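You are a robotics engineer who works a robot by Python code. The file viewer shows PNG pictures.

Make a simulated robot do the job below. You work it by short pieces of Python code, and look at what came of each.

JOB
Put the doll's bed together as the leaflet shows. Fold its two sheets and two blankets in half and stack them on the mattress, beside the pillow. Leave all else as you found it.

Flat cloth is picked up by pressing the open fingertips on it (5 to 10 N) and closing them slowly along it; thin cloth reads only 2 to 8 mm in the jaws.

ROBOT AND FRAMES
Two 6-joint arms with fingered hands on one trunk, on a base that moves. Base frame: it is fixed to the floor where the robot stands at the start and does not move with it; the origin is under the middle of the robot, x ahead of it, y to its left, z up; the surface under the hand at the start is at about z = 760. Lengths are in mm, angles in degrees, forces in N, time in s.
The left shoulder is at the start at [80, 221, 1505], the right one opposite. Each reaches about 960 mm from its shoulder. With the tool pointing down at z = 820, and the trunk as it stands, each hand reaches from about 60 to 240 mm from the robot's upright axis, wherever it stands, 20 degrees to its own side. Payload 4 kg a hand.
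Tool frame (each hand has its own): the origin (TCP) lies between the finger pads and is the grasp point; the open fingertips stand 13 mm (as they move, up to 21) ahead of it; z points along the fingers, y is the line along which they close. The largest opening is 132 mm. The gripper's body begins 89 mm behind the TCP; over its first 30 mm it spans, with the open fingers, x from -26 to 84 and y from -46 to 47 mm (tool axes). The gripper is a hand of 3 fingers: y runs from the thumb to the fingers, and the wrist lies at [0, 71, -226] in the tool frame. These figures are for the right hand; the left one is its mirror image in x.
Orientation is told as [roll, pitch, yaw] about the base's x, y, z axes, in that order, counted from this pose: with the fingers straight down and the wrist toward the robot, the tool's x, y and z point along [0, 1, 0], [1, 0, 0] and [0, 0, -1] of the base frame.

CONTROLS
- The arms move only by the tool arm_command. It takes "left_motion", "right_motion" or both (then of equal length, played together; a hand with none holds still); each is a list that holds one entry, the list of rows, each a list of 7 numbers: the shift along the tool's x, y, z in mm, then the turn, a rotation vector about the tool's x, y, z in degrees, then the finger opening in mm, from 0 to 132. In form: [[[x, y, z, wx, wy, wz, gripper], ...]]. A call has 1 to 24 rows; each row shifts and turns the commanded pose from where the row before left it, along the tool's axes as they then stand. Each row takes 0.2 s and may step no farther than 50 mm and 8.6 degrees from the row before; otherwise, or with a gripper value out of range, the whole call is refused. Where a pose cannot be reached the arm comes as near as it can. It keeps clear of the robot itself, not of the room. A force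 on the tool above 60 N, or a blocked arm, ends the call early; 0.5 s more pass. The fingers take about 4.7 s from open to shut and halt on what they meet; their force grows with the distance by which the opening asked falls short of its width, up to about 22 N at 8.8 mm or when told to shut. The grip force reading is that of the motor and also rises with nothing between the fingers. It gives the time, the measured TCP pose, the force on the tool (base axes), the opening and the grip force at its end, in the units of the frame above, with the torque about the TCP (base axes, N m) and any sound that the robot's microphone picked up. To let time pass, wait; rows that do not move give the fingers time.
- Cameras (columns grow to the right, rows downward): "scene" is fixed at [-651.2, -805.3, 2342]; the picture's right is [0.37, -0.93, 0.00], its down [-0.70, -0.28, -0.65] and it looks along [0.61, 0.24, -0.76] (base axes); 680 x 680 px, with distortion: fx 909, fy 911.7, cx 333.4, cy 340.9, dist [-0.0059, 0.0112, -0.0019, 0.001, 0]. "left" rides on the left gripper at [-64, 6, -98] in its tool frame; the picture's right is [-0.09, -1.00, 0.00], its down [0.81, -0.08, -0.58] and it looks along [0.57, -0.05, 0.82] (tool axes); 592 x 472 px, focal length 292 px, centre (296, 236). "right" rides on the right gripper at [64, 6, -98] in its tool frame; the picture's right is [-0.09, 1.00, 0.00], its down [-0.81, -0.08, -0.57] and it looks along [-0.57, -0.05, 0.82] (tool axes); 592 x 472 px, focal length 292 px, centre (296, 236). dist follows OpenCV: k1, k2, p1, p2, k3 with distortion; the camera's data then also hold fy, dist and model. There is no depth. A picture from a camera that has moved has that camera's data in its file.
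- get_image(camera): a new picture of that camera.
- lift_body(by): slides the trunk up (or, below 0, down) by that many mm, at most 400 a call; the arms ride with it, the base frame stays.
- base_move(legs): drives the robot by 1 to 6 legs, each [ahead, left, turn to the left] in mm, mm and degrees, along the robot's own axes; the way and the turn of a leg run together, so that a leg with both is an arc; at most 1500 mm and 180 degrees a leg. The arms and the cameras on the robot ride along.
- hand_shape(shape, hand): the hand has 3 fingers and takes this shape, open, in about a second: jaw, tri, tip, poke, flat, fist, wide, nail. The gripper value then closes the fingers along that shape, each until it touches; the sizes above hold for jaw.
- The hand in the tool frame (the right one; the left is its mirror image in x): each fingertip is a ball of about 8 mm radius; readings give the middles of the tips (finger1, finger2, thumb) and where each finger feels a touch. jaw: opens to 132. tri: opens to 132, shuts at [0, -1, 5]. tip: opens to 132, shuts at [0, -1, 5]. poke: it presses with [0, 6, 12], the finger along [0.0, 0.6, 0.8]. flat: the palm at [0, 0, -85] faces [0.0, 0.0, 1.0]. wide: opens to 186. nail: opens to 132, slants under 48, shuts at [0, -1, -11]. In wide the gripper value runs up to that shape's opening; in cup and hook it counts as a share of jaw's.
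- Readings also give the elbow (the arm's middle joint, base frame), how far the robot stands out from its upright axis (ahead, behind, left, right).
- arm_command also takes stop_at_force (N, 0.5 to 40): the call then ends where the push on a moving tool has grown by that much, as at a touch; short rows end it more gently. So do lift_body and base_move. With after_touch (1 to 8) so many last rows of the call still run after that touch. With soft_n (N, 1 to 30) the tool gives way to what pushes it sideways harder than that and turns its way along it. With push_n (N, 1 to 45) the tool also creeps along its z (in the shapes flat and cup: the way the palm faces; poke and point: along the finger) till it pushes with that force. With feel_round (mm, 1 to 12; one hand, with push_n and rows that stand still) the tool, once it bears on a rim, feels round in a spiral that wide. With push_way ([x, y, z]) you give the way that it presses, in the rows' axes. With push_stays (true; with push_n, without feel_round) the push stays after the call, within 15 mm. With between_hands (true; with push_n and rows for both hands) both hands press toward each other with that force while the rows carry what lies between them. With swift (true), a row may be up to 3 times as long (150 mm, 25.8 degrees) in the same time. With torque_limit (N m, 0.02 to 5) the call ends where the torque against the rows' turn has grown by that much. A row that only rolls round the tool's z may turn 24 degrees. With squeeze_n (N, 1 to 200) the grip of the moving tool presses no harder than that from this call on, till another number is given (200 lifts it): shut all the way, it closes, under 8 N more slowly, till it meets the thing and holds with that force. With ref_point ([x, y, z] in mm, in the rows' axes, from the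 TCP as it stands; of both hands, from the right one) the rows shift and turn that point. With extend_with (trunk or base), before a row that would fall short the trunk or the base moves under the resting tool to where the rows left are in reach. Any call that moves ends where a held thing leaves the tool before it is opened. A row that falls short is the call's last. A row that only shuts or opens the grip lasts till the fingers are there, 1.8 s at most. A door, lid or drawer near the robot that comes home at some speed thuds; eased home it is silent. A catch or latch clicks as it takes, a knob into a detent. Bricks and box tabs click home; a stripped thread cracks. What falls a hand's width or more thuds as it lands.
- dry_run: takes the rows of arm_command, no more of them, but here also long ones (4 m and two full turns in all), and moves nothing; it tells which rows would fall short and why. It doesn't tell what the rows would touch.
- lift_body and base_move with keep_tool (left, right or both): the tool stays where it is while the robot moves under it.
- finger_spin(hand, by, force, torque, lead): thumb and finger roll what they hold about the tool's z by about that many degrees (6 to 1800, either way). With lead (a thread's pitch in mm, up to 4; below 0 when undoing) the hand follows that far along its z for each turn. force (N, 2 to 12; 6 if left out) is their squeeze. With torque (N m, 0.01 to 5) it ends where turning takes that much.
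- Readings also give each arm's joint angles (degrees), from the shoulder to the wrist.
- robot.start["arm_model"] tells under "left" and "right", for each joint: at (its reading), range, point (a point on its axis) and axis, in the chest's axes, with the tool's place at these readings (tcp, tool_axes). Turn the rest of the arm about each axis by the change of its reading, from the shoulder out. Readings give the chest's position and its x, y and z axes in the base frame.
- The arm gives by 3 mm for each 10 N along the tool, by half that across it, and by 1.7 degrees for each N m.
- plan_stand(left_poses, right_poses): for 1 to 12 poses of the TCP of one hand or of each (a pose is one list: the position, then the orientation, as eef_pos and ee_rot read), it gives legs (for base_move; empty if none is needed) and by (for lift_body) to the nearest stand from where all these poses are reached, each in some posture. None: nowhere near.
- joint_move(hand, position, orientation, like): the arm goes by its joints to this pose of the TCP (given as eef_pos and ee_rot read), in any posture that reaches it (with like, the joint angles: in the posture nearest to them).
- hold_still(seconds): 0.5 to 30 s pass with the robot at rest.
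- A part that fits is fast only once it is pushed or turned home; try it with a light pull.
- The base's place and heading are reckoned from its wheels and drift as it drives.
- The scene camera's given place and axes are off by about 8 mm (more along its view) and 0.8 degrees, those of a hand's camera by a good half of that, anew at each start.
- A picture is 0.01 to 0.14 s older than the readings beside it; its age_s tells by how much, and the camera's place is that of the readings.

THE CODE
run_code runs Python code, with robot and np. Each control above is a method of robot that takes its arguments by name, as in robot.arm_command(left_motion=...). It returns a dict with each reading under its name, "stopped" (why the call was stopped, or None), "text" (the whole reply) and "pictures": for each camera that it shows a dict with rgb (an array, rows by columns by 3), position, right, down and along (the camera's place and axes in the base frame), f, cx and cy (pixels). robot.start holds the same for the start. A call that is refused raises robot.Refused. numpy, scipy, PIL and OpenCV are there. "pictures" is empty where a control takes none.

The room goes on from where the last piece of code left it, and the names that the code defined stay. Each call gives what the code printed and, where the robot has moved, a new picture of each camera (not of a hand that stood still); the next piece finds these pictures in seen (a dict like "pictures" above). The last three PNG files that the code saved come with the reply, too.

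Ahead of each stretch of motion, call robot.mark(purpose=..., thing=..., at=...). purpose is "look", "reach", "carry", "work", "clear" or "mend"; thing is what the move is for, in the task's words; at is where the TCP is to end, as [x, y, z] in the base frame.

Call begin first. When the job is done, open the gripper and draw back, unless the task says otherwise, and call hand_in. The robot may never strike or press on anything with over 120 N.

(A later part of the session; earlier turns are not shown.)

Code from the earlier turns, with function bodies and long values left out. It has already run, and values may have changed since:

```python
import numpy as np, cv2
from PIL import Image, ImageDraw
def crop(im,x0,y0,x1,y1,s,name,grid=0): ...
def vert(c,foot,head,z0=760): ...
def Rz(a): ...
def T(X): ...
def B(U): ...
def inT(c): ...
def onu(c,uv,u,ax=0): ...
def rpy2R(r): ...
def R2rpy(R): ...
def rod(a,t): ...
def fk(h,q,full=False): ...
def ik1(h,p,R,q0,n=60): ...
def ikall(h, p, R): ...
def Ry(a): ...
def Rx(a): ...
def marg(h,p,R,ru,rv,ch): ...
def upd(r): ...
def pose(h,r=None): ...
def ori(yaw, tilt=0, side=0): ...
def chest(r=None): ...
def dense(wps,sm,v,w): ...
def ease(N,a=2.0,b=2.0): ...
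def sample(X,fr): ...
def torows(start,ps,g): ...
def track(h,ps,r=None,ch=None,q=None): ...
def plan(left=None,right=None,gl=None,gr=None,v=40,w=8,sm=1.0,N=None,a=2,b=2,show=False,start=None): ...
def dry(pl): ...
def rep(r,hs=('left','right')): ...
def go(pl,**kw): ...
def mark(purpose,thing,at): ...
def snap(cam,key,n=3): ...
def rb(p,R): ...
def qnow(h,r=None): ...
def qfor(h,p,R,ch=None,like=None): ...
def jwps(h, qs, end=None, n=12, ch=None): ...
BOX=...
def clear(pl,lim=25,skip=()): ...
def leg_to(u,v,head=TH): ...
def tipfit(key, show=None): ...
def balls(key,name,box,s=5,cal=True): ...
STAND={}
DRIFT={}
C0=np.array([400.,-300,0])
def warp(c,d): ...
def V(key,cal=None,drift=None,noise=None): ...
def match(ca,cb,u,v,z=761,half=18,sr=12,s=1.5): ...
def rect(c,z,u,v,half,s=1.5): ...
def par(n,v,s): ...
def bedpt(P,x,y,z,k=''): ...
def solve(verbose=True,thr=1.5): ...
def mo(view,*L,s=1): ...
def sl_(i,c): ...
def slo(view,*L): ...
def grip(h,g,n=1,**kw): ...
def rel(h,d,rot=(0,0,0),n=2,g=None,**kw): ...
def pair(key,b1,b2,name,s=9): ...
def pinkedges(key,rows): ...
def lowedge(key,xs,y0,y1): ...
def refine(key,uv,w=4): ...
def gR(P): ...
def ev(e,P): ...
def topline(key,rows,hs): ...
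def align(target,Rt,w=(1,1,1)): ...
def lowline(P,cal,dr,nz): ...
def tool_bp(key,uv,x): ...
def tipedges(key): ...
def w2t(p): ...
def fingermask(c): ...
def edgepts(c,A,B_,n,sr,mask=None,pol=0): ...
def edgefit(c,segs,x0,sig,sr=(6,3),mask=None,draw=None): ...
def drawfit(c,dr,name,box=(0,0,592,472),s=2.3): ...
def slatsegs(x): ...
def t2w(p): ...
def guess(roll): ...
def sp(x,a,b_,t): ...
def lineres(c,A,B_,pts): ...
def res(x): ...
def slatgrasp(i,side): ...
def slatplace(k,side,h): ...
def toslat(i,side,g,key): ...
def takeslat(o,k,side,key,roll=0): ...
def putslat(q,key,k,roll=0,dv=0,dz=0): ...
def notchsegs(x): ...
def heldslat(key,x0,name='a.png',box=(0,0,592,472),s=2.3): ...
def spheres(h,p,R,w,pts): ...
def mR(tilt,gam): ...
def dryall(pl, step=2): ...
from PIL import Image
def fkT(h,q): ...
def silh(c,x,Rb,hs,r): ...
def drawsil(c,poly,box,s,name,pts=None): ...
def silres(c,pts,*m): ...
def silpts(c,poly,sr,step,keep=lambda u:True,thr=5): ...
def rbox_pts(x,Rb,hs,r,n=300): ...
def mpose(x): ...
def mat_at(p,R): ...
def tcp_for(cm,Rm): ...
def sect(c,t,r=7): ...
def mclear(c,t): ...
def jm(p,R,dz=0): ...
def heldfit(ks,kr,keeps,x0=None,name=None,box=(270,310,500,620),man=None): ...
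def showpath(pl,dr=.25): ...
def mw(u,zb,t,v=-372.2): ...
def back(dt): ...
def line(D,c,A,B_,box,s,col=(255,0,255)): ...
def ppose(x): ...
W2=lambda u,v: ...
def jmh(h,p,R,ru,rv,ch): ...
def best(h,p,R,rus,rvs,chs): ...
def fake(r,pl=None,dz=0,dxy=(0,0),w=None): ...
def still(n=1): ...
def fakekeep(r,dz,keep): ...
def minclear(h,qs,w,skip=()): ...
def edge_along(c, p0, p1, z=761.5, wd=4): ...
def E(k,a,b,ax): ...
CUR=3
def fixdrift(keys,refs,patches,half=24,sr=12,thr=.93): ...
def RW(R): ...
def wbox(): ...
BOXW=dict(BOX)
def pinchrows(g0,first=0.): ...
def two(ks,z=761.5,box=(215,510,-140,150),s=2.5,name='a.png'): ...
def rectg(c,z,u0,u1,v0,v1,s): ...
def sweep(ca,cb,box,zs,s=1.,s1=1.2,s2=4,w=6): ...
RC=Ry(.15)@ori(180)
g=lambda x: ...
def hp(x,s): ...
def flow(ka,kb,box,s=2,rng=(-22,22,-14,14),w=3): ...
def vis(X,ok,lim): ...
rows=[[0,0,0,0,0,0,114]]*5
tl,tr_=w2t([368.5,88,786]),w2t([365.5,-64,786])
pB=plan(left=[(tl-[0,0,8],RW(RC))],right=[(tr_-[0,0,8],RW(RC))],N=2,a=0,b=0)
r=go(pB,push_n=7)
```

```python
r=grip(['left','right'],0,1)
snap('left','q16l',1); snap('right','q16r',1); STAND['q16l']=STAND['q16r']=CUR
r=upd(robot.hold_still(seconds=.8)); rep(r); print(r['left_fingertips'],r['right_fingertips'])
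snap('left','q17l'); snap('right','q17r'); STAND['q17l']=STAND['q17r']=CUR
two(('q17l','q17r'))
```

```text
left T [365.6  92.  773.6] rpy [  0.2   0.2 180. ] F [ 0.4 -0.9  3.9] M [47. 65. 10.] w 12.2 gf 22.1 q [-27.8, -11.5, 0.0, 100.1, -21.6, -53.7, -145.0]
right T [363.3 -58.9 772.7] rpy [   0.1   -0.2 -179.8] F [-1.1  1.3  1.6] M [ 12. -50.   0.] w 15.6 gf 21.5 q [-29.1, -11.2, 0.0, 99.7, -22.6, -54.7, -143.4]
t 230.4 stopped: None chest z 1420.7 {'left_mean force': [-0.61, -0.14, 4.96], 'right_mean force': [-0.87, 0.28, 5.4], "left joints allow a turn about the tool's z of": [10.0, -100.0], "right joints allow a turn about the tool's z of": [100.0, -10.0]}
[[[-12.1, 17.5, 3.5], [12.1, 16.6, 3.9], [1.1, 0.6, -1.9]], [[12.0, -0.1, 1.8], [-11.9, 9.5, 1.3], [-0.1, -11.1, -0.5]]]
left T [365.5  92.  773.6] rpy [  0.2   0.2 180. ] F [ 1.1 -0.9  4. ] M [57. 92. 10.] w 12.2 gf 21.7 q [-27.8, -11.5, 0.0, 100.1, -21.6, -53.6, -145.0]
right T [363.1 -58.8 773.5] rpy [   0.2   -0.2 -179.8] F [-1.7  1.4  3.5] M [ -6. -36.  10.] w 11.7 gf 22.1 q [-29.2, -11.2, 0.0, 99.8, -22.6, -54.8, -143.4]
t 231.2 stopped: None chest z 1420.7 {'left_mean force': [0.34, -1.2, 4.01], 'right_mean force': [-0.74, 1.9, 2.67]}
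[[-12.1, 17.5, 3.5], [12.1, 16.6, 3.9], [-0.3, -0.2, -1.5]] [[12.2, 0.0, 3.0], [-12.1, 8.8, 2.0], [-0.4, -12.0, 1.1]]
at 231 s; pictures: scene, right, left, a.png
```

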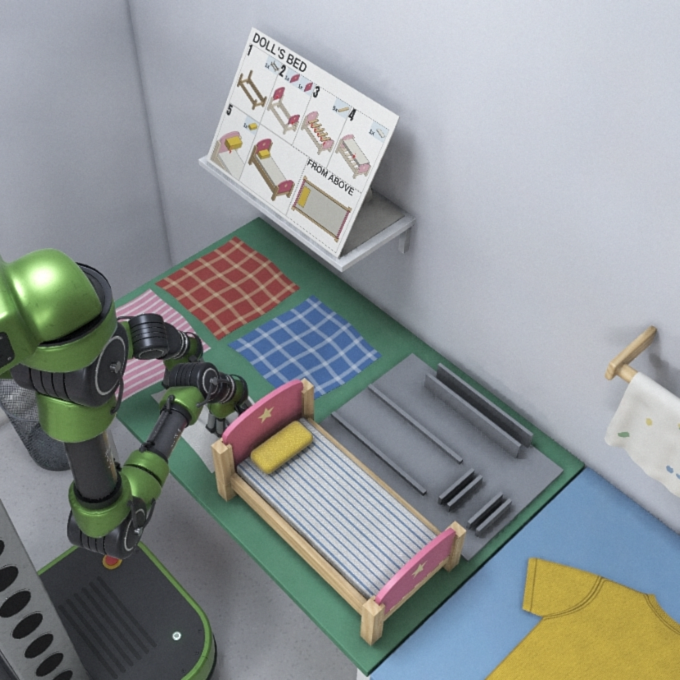

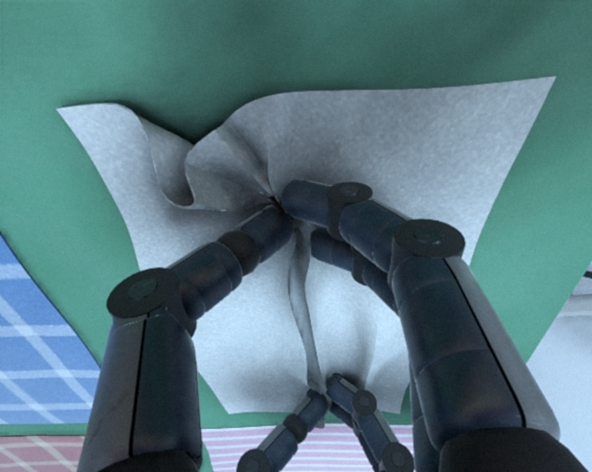

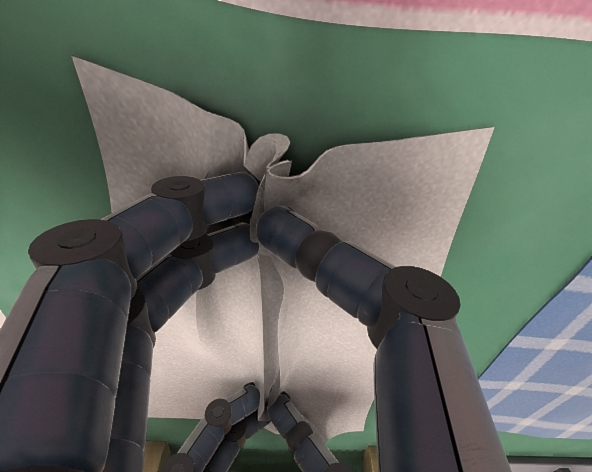

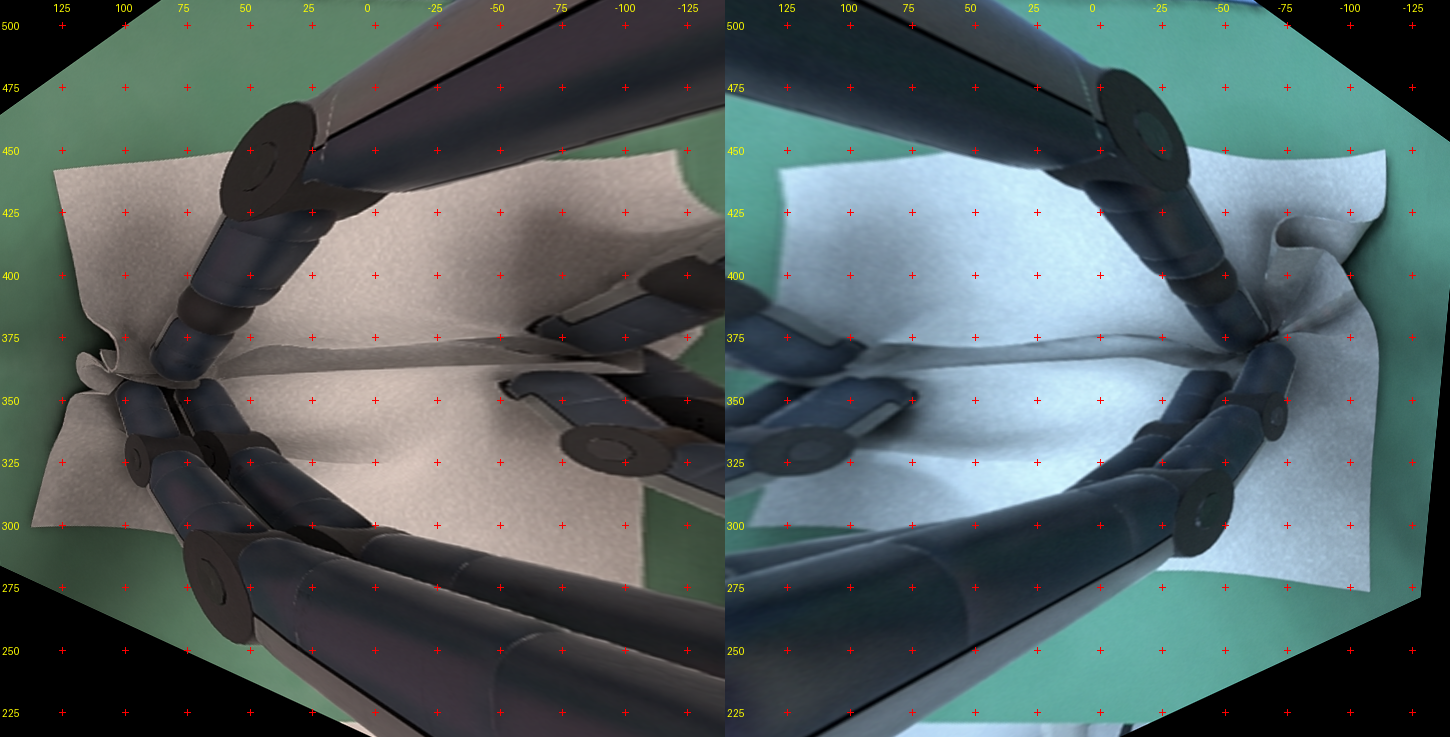

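```python
mark('work','white sheet',[368,88,915])
pl_,Rl=pose('left'); pr,Rr=pose('right')
pB=plan(left=[(pl_+[0,1,142],Rl)],right=[(pr+[2,0,142],Rr)],N=11,a=4,b=3); clear(pB,30)
r=go(pB); print(r['left_fingertips'],r['right_fingertips'])
snap('left','q18l'); snap('right','q18r'); snap('scene','sq18',5); STAND['q18l']=STAND['q18r']=CUR
crop(V('sq18')['rgb'],110,300,310,500,6,'a.png',10)
```

```text
left N 11 step 18.9 0.0 ikerr 0.2 margins [ 79.  54.  25. 143.  39.  18.] dq 3.0 qend [ -27.  -10.  122.  -17.  -76. -154.]
right N 11 step 18.9 0.0 ikerr 0.2 margins [ 78.  55.  26. 142.  38.  19.] dq 3.0 qend [ -29.   -9.  121.  -18.  -77. -153.]
left clearance {'table': (3, 'finger', 0)}
right clearance {'table': (3, 'finger', 0), 'hboard': (12, 'cam', 6)}
arm to arm (35, 'wrist', 'wrist', 0)
left T [366.   93.4 913.4] rpy [  0.2   0.1 180. ] F [ 0.9 -2.8 -0.4] M [ 58. 114.  20.] w 11.7 gf 22.2 q [-27.5, -10.1, 0.0, 122.4, -17.6, -76.0, -154.0]
right T [365.6 -58.9 914.1] rpy [   0.2   -0.2 -179.9] F [-0.8  2.5 -0.9] M [ -32. -124.  -10.] w 9.9 gf 22.2 q [-29.0, -9.3, 0.0, 121.9, -18.7, -77.2, -152.7]
t 234.1 stopped: None chest z 1420.6 {"left joints allow a turn about the tool's z of": [10.0, -70.0], "right joints allow a turn about the tool's z of": [60.0, -10.0]}
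[[-12.1, 17.5, 3.5], [12.0, 14.8, 3.7], [-0.3, -0.2, -1.5]] [[12.0, 0.2, 4.4], [-12.5, 8.0, 2.1], [-0.4, -12.0, 1.1]]
at 234 s; pictures: scene, right, left, a.png
```

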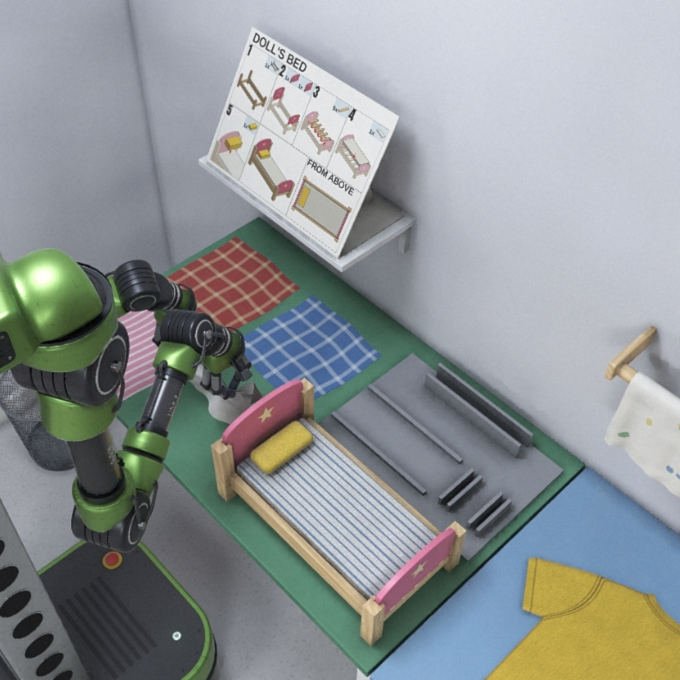

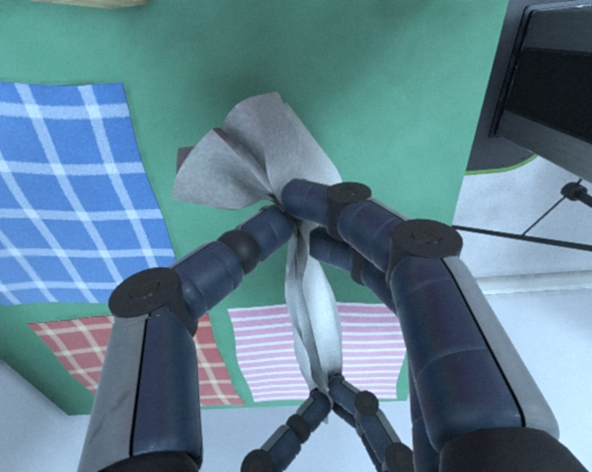

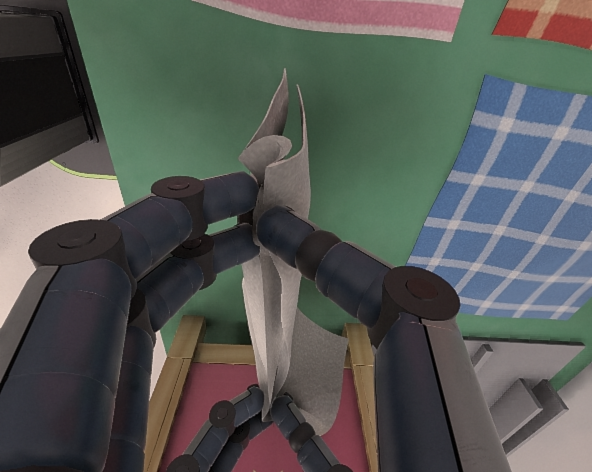

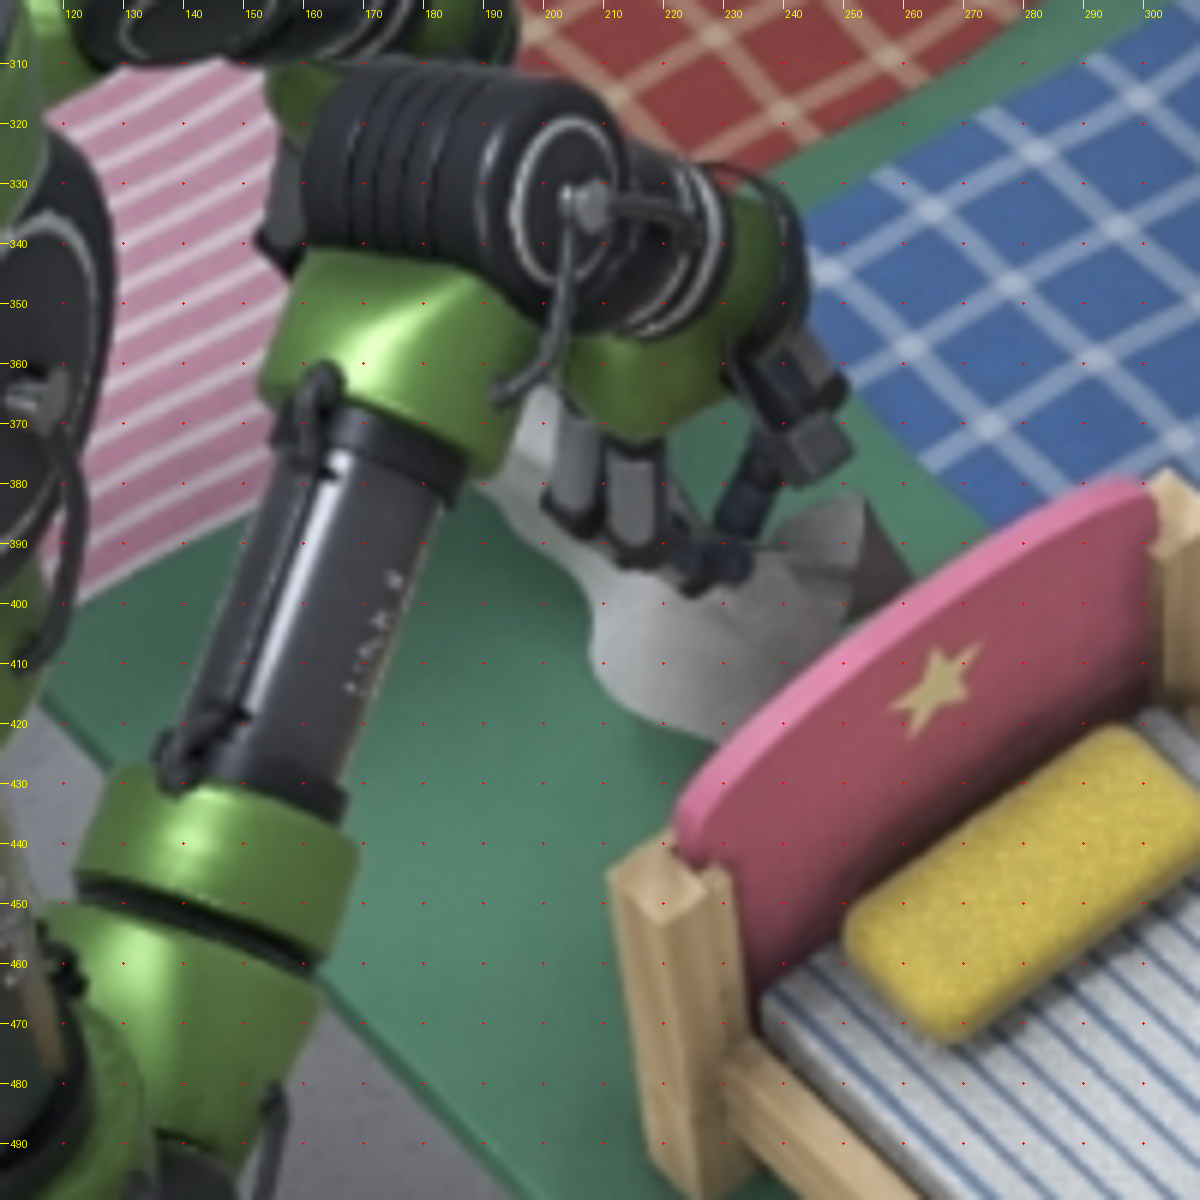

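```python
c=V('sq18'); print([onu(c,uv,356)[0].round() for uv in [(190,381),(207,405),(212,417),(228,423)]])
mark('carry','white sheet',[350,-315,875])
pl_,Rl=pose('left'); pr,Rr=pose('right')
d1,d2=np.array([55,0,50.]),np.array([170,0,95.])
pB=plan(left=[(pl_+d1,Rl),(pl_+d2+[0,-1,0],Rl)],right=[(pr+d1,Rr),(pr+d2,Rr)],N=10,a=3,b=3); clear(pB,40); ok=dryall(pB)
if ok:
    r=go(pB)
    x,y,hd=r['robot x, y, heading']; b=T([x,y,0]); leg=leg_to(-55,b[1]-403,head=hd-.3); print(leg)
    r=upd(robot.base_move(legs=[leg])); rep(r); print(r['robot x, y, heading'],T([*r['robot x, y, heading'][:2],0]))
    DRIFT[4]=DRIFT[3].copy(); CUR=4
    snap('left','q19l'); snap('right','q19r'); snap('scene','sq19',5); STAND['q19l']=STAND['q19r']=CUR
    crop(V('sq19')['rgb'],290,340,530,580,5,'a.png',10)
```

```text
[array([356.,  60., 834.]), array([356.,   6., 802.]), array([356.,  -7., 773.]), array([356., -65., 811.])]
left N 10 step 28.2 0.0 ikerr 0.3 margins [ 80.  57.  25. 147.  30.   7.] dq 4.0 qend [ -18.   19.  104.  -11.  -85. -165.]
right N 10 step 28.2 0.0 ikerr 0.3 margins [ 79.  58.  26. 146.  30.   7.] dq 4.0 qend [ -19.   19.  104.  -12.  -85. -165.]
left clearance {}
right clearance {'hboard': (38, 'cam', 0)}
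arm to arm (36, 'wrist', 'wrist', 9)
['every row is in reach']
left T [ 536.4   93.4 1008.4] rpy [  0.3   0.  180. ] F [ 0.5 -2.2  0. ] M [29. 57. 10.] w 11.7 gf 21.7 q [-17.8, 18.4, 0.0, 105.4, -11.0, -85.1, -165.3]
right T [ 535.1  -58.7 1008. ] rpy [   0.2   -0.3 -179.8] F [-0.8  2.  -1. ] M [ -37. -137.  -10.] w 9.9 gf 21.8 q [-18.8, 18.6, 0.0, 105.1, -12.1, -85.5, -164.5]
t 237.0 stopped: None chest z 1420.6 {"left joints allow a turn about the tool's z of": [0.0, -70.0], "right joints allow a turn about the tool's z of": [70.0, 0.0]}
[-0.3, -403.0, -0.3]
left T [ 539.1 -298.9 1008.1] rpy [   0.4    0.  -179.8] F [ 1.2 -2.5  0. ] M [ 70. 185.  30.] w 11.7 gf 22.3 q [-17.8, 18.3, 0.0, 105.5, -11.0, -85.0, -165.3]
right T [ 538.9 -451.2 1008.2] rpy [   0.3   -0.2 -179.4] F [-0.3  2.1 -0.5] M [-15. -40. -10.] w 9.9 gf 21.9 q [-18.8, 18.6, 0.0, 105.1, -12.1, -85.4, -164.5]
t 239.7 stopped: None chest z 1420.6 {}
[-201.7, -329.2, -23.8] [ -48.  -383.1    0. ]
at 240 s; pictures: scene, right, left, a.png
```

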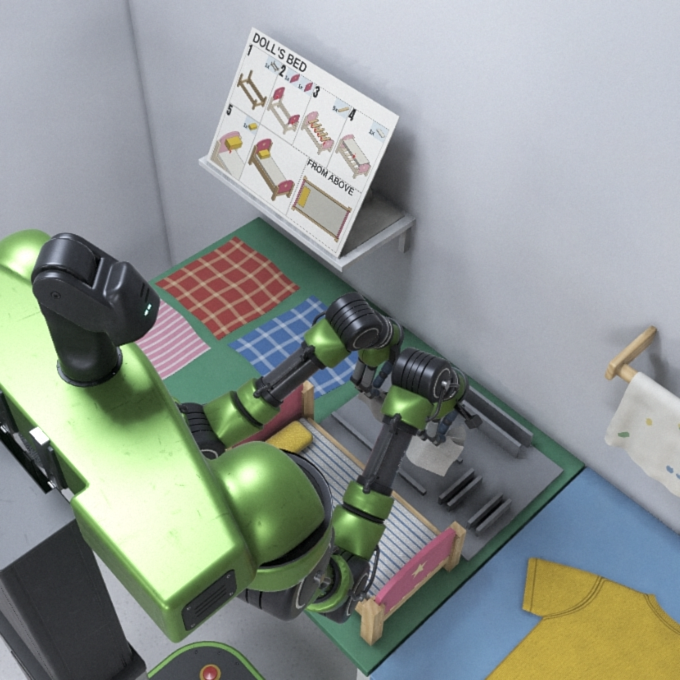

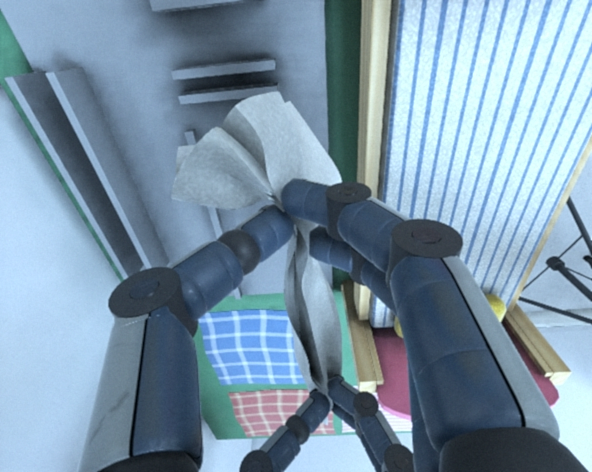

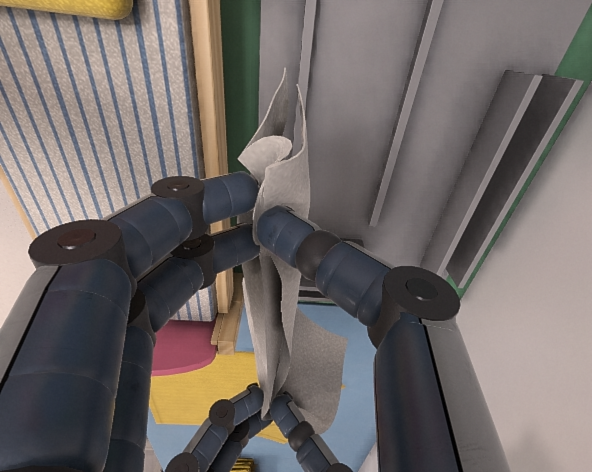

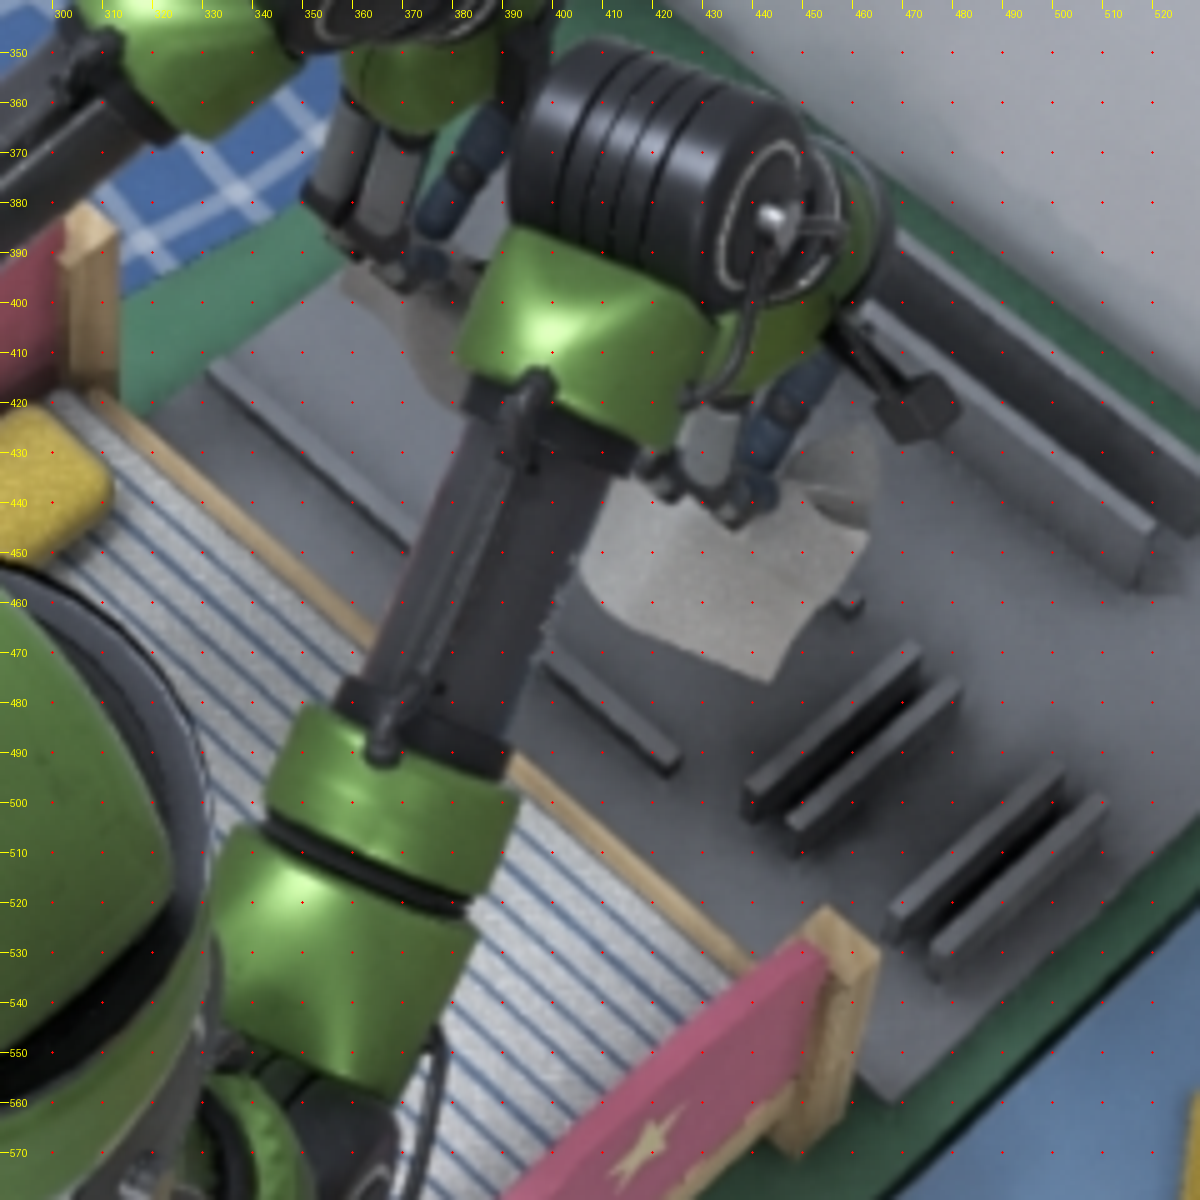

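```python
def bedsegs(d):
    f=lambda X:Rz(-d[2])@(np.array(X,float)-C0-[d[0],d[1],0])+C0
    b=lambda x,y,z:f([372.5+x-y*.0035,-372.2+y+x*.0035,z])
    S=[(b(104.5,-189,838.7),b(104.5,189,838.7),30),(b(-104.5,-189,838.7),b(-104.5,189,838.7),30)]
    for sx in (1,-1):
        S+=[(b(sx*91.4,216.9,929),b(sx*119.4,216.9,929),6),(b(sx*119.4,188.9,929),b(sx*119.4,216.9,929),6),(b(sx*119.4,188.9,840),b(sx*119.4,188.9,929),8)]
    S+=[(f([320,-245,868]),f([425,-244.6,868]),14)]
    return S
def showbed(keys,name='a.png'):
    ims=[]
    for k in keys:
        c=V(k); I=crop(c['rgb'],0,0,592,472,1.5,None); D=ImageDraw.Draw(I)
        for A,B_,n in bedsegs(np.zeros(3)): line(D,c,A,B_,np.array([0,0]),1.5)
        ims.append(I)
    I=Image.new('RGB',(ims[0].width*len(ims),ims[0].height))
    for i,a in enumerate(ims): I.paste(a,(i*a.width,0))
    I.save(name)
PBED=[(477,-169,929),(267,-169,929),(425,-238,880),(320,-238,880),(478,-575,884),(470,-200,839),(545,-55,761.5),(595,-55,761.5),(645,-55,761.5),(695,-55,761.5),(645,0,761.5),(595,45,761.5),(552,-215,772),(660,-215,772),(660,-430,772)]
fixdrift(['q19l','q19r'],['q0r','q0l','m4','sq1'],PBED,half=22,sr=18,thr=.88)
showbed(['q19l','q19r'])
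```

```text
n 4 drift [0.61, -1.99, -0.16] resid [6.8, 0.4, 0.6, 0.1]
at 240 s; pictures: a.png
```

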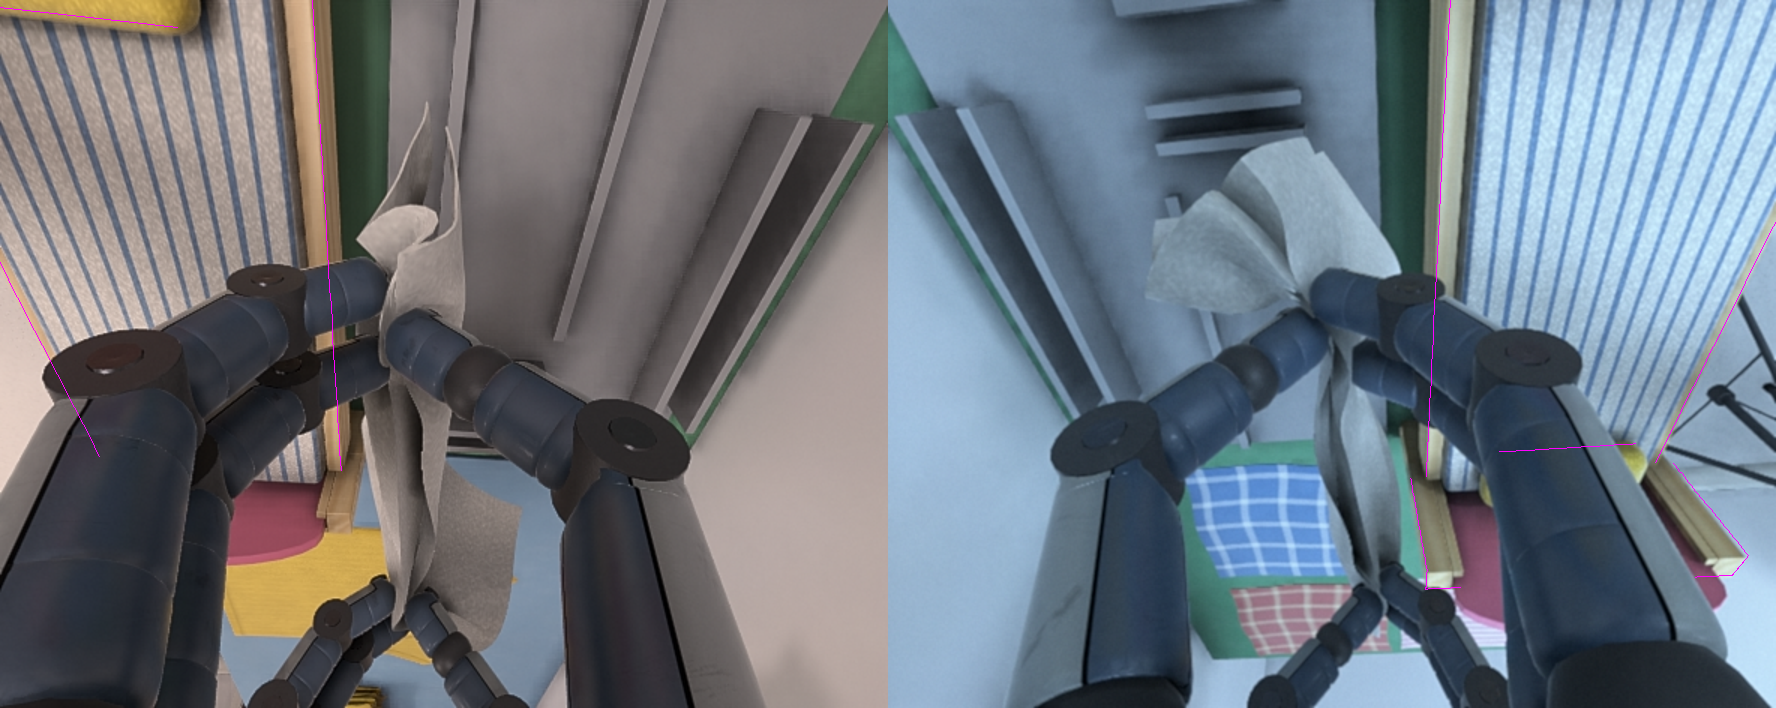

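```python
def setbox(): BOX.update({n:(np.array(lo)-[DRIFT[CUR][0],DRIFT[CUR][1],0],np.array(hi)-[DRIFT[CUR][0],DRIFT[CUR][1],0]) for n,(lo,hi) in BOXW.items()})
setbox()
def both(wps,**kw):
    # the same path for both hands; wps: (world middle point, tilt); their distance stays
    pl_,Rl=pose('left'); pr,Rr=pose('right'); half=np.linalg.norm(pl_-pr)/2+kw.pop('spread',0); e=RW(np.eye(3))@[0,1,0]
    W={h:[(w2t(p)+s*half*e,RW(Ry(-t)@ori(180))) for p,t in wps] for h,s in (('left',1),('right',-1))}
    return plan(**W,**kw)
vm=-391
LAY=[((480,vm,975),3),((448,vm,958),8),((412,vm,928),18),((375,vm,897),30),((340,vm,878),40)]
pB=both(LAY,v=16,w=4,sm=.8,a=2,b=2,show=True); clear(pB,40); ok=dryall(pB)
```

```text
left N 18 step 15.1 3.8 ikerr 0.3 margins [53. 37. 26. 83. 30.  7.] dq 10.0 qend [-54. -29. 114. -81. -53. -91.]
   [ 536. -300. 1006.] [ -18.   18.  105.  -11.  -85. -165.] 0 elbow [ 172. -207. 1076.] wrist [ 465. -299. 1232.]
   [ 526. -302. 1001.] [ -19.   16.  107.  -12.  -84. -165.] 0 elbow [ 161. -206. 1071.] wrist [ 453. -301. 1226.]
   [ 513. -305.  994.] [ -20.   14.  109.  -13.  -83. -164.] 0 elbow [ 146. -203. 1065.] wrist [ 438. -304. 1218.]
   [ 500. -308.  987.] [ -21.   11.  111.  -14.  -82. -163.] 0 elbow [ 131. -200. 1060.] wrist [ 422. -308. 1210.]
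   [ 487. -310.  979.] [ -22.    9.  112.  -15.  -81. -161.] 0 elbow [ 116. -197. 1056.] wrist [ 406. -311. 1201.]
   [ 474. -312.  972.] [ -23.    6.  114.  -16.  -79. -160.] 0 elbow [  98. -192. 1052.] wrist [ 388. -312. 1192.]
   [ 461. -313.  965.] [ -24.    3.  117.  -18.  -77. -159.] 0 elbow [  78. -185. 1048.] wrist [ 368. -313. 1182.]
   [ 448. -313.  957.] [ -26.   -1.  118.  -20.  -73. -157.] 0 elbow [  56. -176. 1045.] wrist [ 346. -313. 1170.]
   [ 436. -313.  948.] [ -28.   -5.  120.  -23.  -69. -154.] 0 elbow [  34. -165. 1043.] wrist [ 323. -313. 1156.]
   [ 425. -313.  939.] [ -30.   -8.  121.  -26.  -64. -150.] 0 elbow [  11. -153. 1044.] wrist [ 300. -313. 1140.]
   [ 413. -313.  929.] [ -32.  -12.  121.  -31.  -60. -145.] 0 elbow [ -10. -140. 1046.] wrist [ 277. -313. 1123.]
   [ 401. -313.  920.] [ -34.  -16.  121.  -37.  -55. -139.] 0 elbow [ -29. -125. 1049.] wrist [ 254. -313. 1104.]
   [ 390. -313.  910.] [ -37.  -19.  121.  -44.  -51. -131.] 0 elbow [ -44. -109. 1054.] wrist [ 231. -313. 1085.]
   [ 378. -313.  901.] [ -40.  -22.  120.  -53.  -49. -122.] 0 elbow [ -56.  -93. 1059.] wrist [ 208. -314. 1065.]
   [ 366. -313.  893.] [ -44.  -25.  118.  -63.  -48. -111.] 0 elbow [ -63.  -76. 1064.] wrist [ 185. -314. 1045.]
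   [ 353. -313.  885.] [ -49.  -27.  116.  -73.  -50. -101.] 0 elbow [ -65.  -59. 1069.] wrist [ 162. -314. 1025.]
   [ 343. -313.  880.] [-52. -28. 114. -79. -52. -93.] 0 elbow [ -63.  -47. 1072.] wrist [ 146. -314. 1010.]
   [ 339. -313.  878.] [-54. -29. 114. -81. -53. -91.] 0 elbow [ -62.  -44. 1073.] wrist [ 140. -314. 1005.]
right N 18 step 15.0 3.8 ikerr 0.2 margins [56. 35. 24. 82. 30.  8.] dq 11.0 qend [-51. -31. 115. -82. -51. -90.]
   [ 536. -452. 1006.] [ -19.   18.  105.  -12.  -85. -164.] 0 elbow [ 175. -553. 1077.] wrist [ 465. -451. 1232.]
   [ 526. -454. 1001.] [ -19.   16.  107.  -12.  -84. -164.] 0 elbow [ 164. -556. 1072.] wrist [ 453. -454. 1226.]
   [ 513. -457.  994.] [ -19.   13.  109.  -13.  -83. -164.] 0 elbow [ 148. -561. 1065.] wrist [ 438. -457. 1218.]
   [ 500. -460.  987.] [ -20.   11.  111.  -13.  -82. -163.] 0 elbow [ 131. -567. 1060.] wrist [ 422. -460. 1210.]
   [ 487. -463.  979.] [ -20.    8.  114.  -14.  -81. -163.] 0 elbow [ 114. -572. 1055.] wrist [ 406. -463. 1201.]
   [ 474. -464.  972.] [ -21.    5.  116.  -15.  -79. -162.] 0 elbow [  96. -578. 1051.] wrist [ 388. -465. 1192.]
   [ 461. -465.  965.] [ -22.    1.  118.  -16.  -76. -160.] 0 elbow [  75. -585. 1047.] wrist [ 368. -465. 1182.]
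   [ 449. -465.  957.] [ -23.   -2.  120.  -18.  -73. -158.] 0 elbow [  52. -594. 1045.] wrist [ 346. -465. 1170.]
   [ 436. -465.  948.] [ -25.   -6.  121.  -21.  -68. -156.] 0 elbow [  29. -604. 1044.] wrist [ 323. -465. 1156.]
   [ 425. -465.  939.] [ -27.  -10.  122.  -24.  -63. -152.] 0 elbow [   6. -616. 1045.] wrist [ 300. -465. 1140.]
   [ 413. -465.  929.] [ -29.  -14.  123.  -29.  -58. -147.] 0 elbow [ -16. -629. 1048.] wrist [ 277. -466. 1123.]
   [ 402. -465.  920.] [ -31.  -18.  123.  -35.  -53. -141.] 0 elbow [ -36. -644. 1052.] wrist [ 254. -466. 1104.]
   [ 390. -465.  910.] [ -34.  -21.  122.  -43.  -49. -133.] 0 elbow [ -52. -660. 1058.] wrist [ 231. -466. 1085.]
   [ 378. -465.  901.] [ -37.  -24.  121.  -52.  -46. -123.] 0 elbow [ -64. -677. 1064.] wrist [ 208. -466. 1065.]
   [ 366. -465.  893.] [ -41.  -27.  119.  -63.  -45. -112.] 0 elbow [ -71. -694. 1070.] wrist [ 185. -466. 1045.]
   [ 353. -465.  885.] [ -46.  -29.  117.  -73.  -47. -100.] 0 elbow [ -73. -711. 1075.] wrist [ 163. -466. 1025.]
   [ 343. -465.  880.] [-49. -31. 115. -80. -50. -93.] 0 elbow [ -71. -724. 1079.] wrist [ 146. -466. 1010.]
   [ 340. -465.  878.] [-51. -31. 115. -82. -51. -90.] 0 elbow [ -69. -728. 1080.] wrist [ 141. -466. 1005.]
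left clearance {'railN': (35, 'finger', 17), 'mattress': (5, 'finger', 17)}
right clearance {'railN': (36, 'finger', 17), 'mattress': (5, 'finger', 17), 'fboard': (28, 'cam', 17)}
arm to arm (36, 'wrist', 'wrist', 4)
['every row is in reach']
at 240 s; pictures: scene
```

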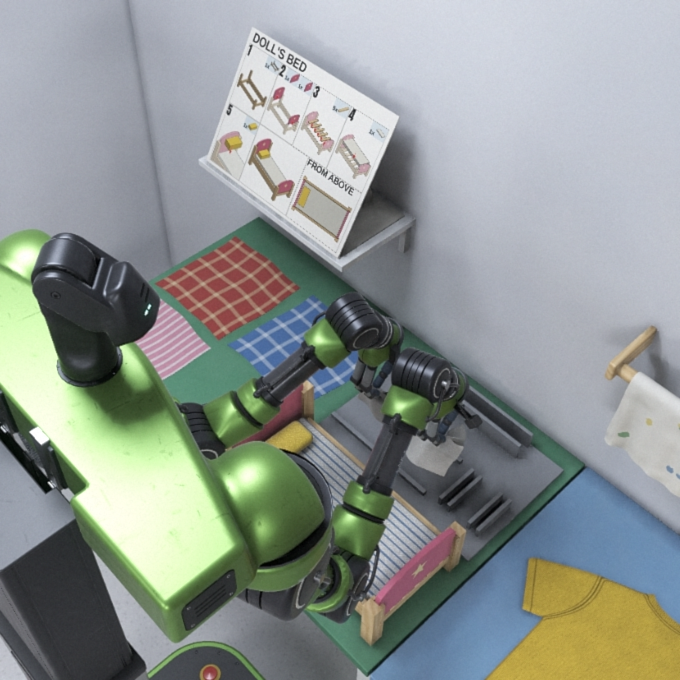

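```python
def part(pl,a,b): return {h:{k:v[a:b] for k,v in pl[h].items()} for h in pl}
r=go(part(pB,0,13))
snap('left','q20l'); snap('right','q20r'); snap('scene','sq20',5); STAND['q20l']=STAND['q20r']=CUR
two(('q20l','q20r'),z=857,box=(260,500,-580,-200),s=2)
```

```text
left T [ 389.6 -315.2  910.7] rpy [ -0.1  24.9 179.8] F [ 1.1 -0.6  0.1] M [-106.  161.  -90.] w 10.4 gf 21.8 q [-37.2, -19.5, 0.0, 121.1, -43.9, -51.0, -131.5]
right T [ 390.3 -466.5  910.4] rpy [   0.1   25.1 -179.4] F [ 0.5  3.6 -0.9] M [-322.    8. -180.] w 9.9 gf 22.3 q [-34.1, -21.3, 0.0, 122.2, -42.6, -49.0, -133.0]
t 243.2 stopped: None chest z 1420.7 {"left joints allow a turn about the tool's z of": [20.0, -90.0], "right joints allow a turn about the tool's z of": [90.0, -20.0]}
at 243 s; pictures: scene, right, left, a.png
```

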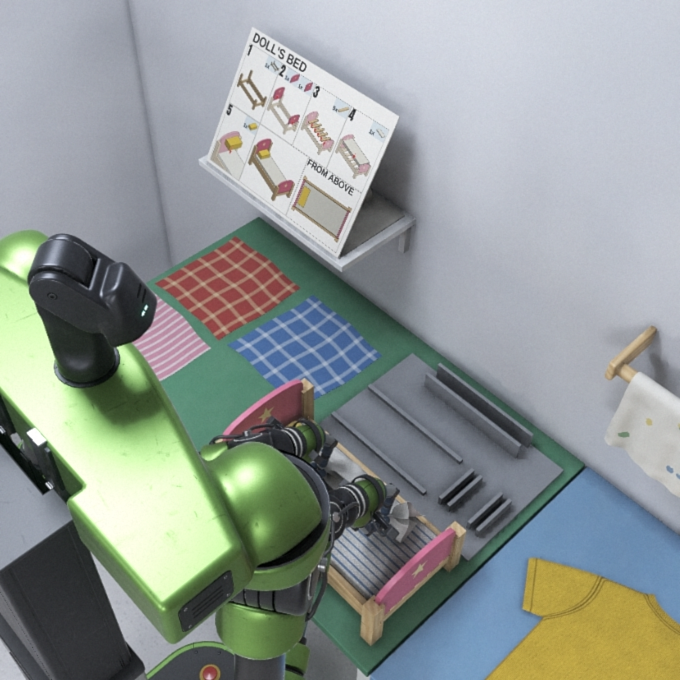

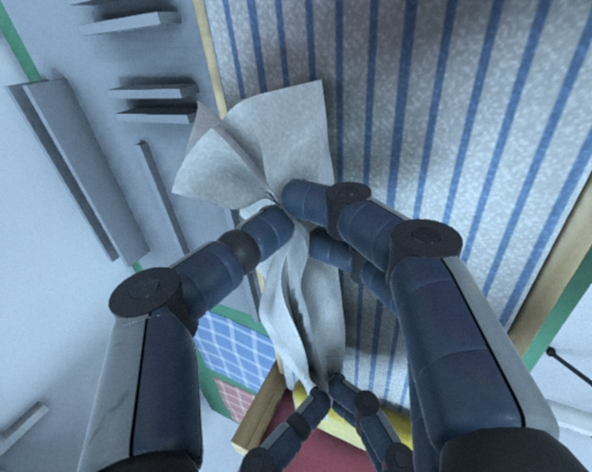

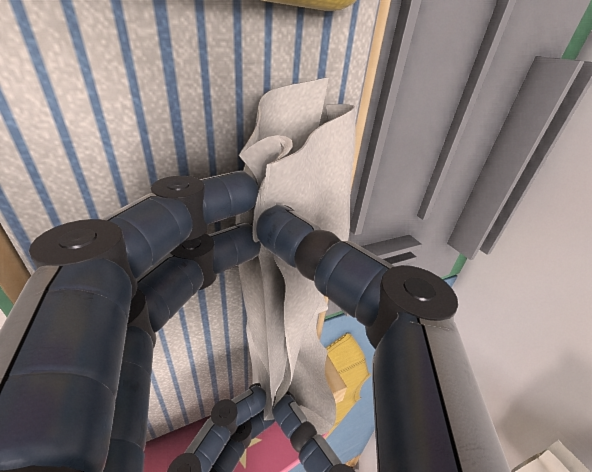

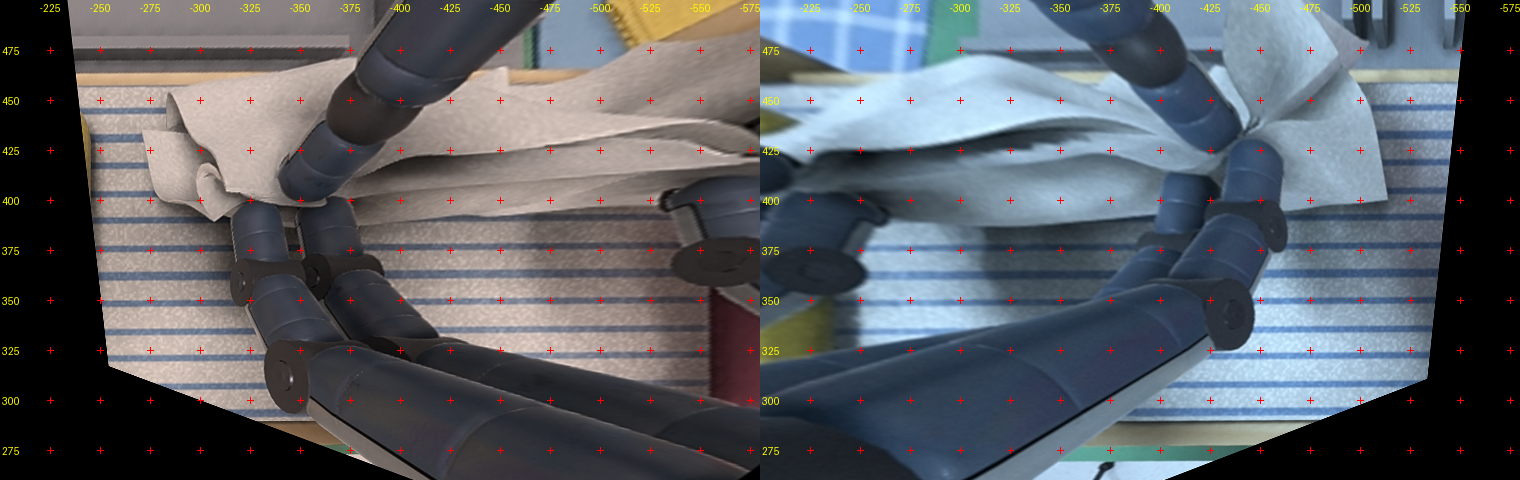

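```python
a=crop(V('q20r')['rgb'],150,50,390,440,3,None); b=crop(V('q20l')['rgb'],190,60,400,450,3,None)
I=Image.new('RGB',(a.width+b.width,a.height)); I.paste(a,(0,0)); I.paste(b,(a.width,0)); I.save('a.png')
crop(V('sq20')['rgb'],310,430,450,570,8,'b.png',10)
```

```text
at 243 s; pictures: a.png, b.png
```

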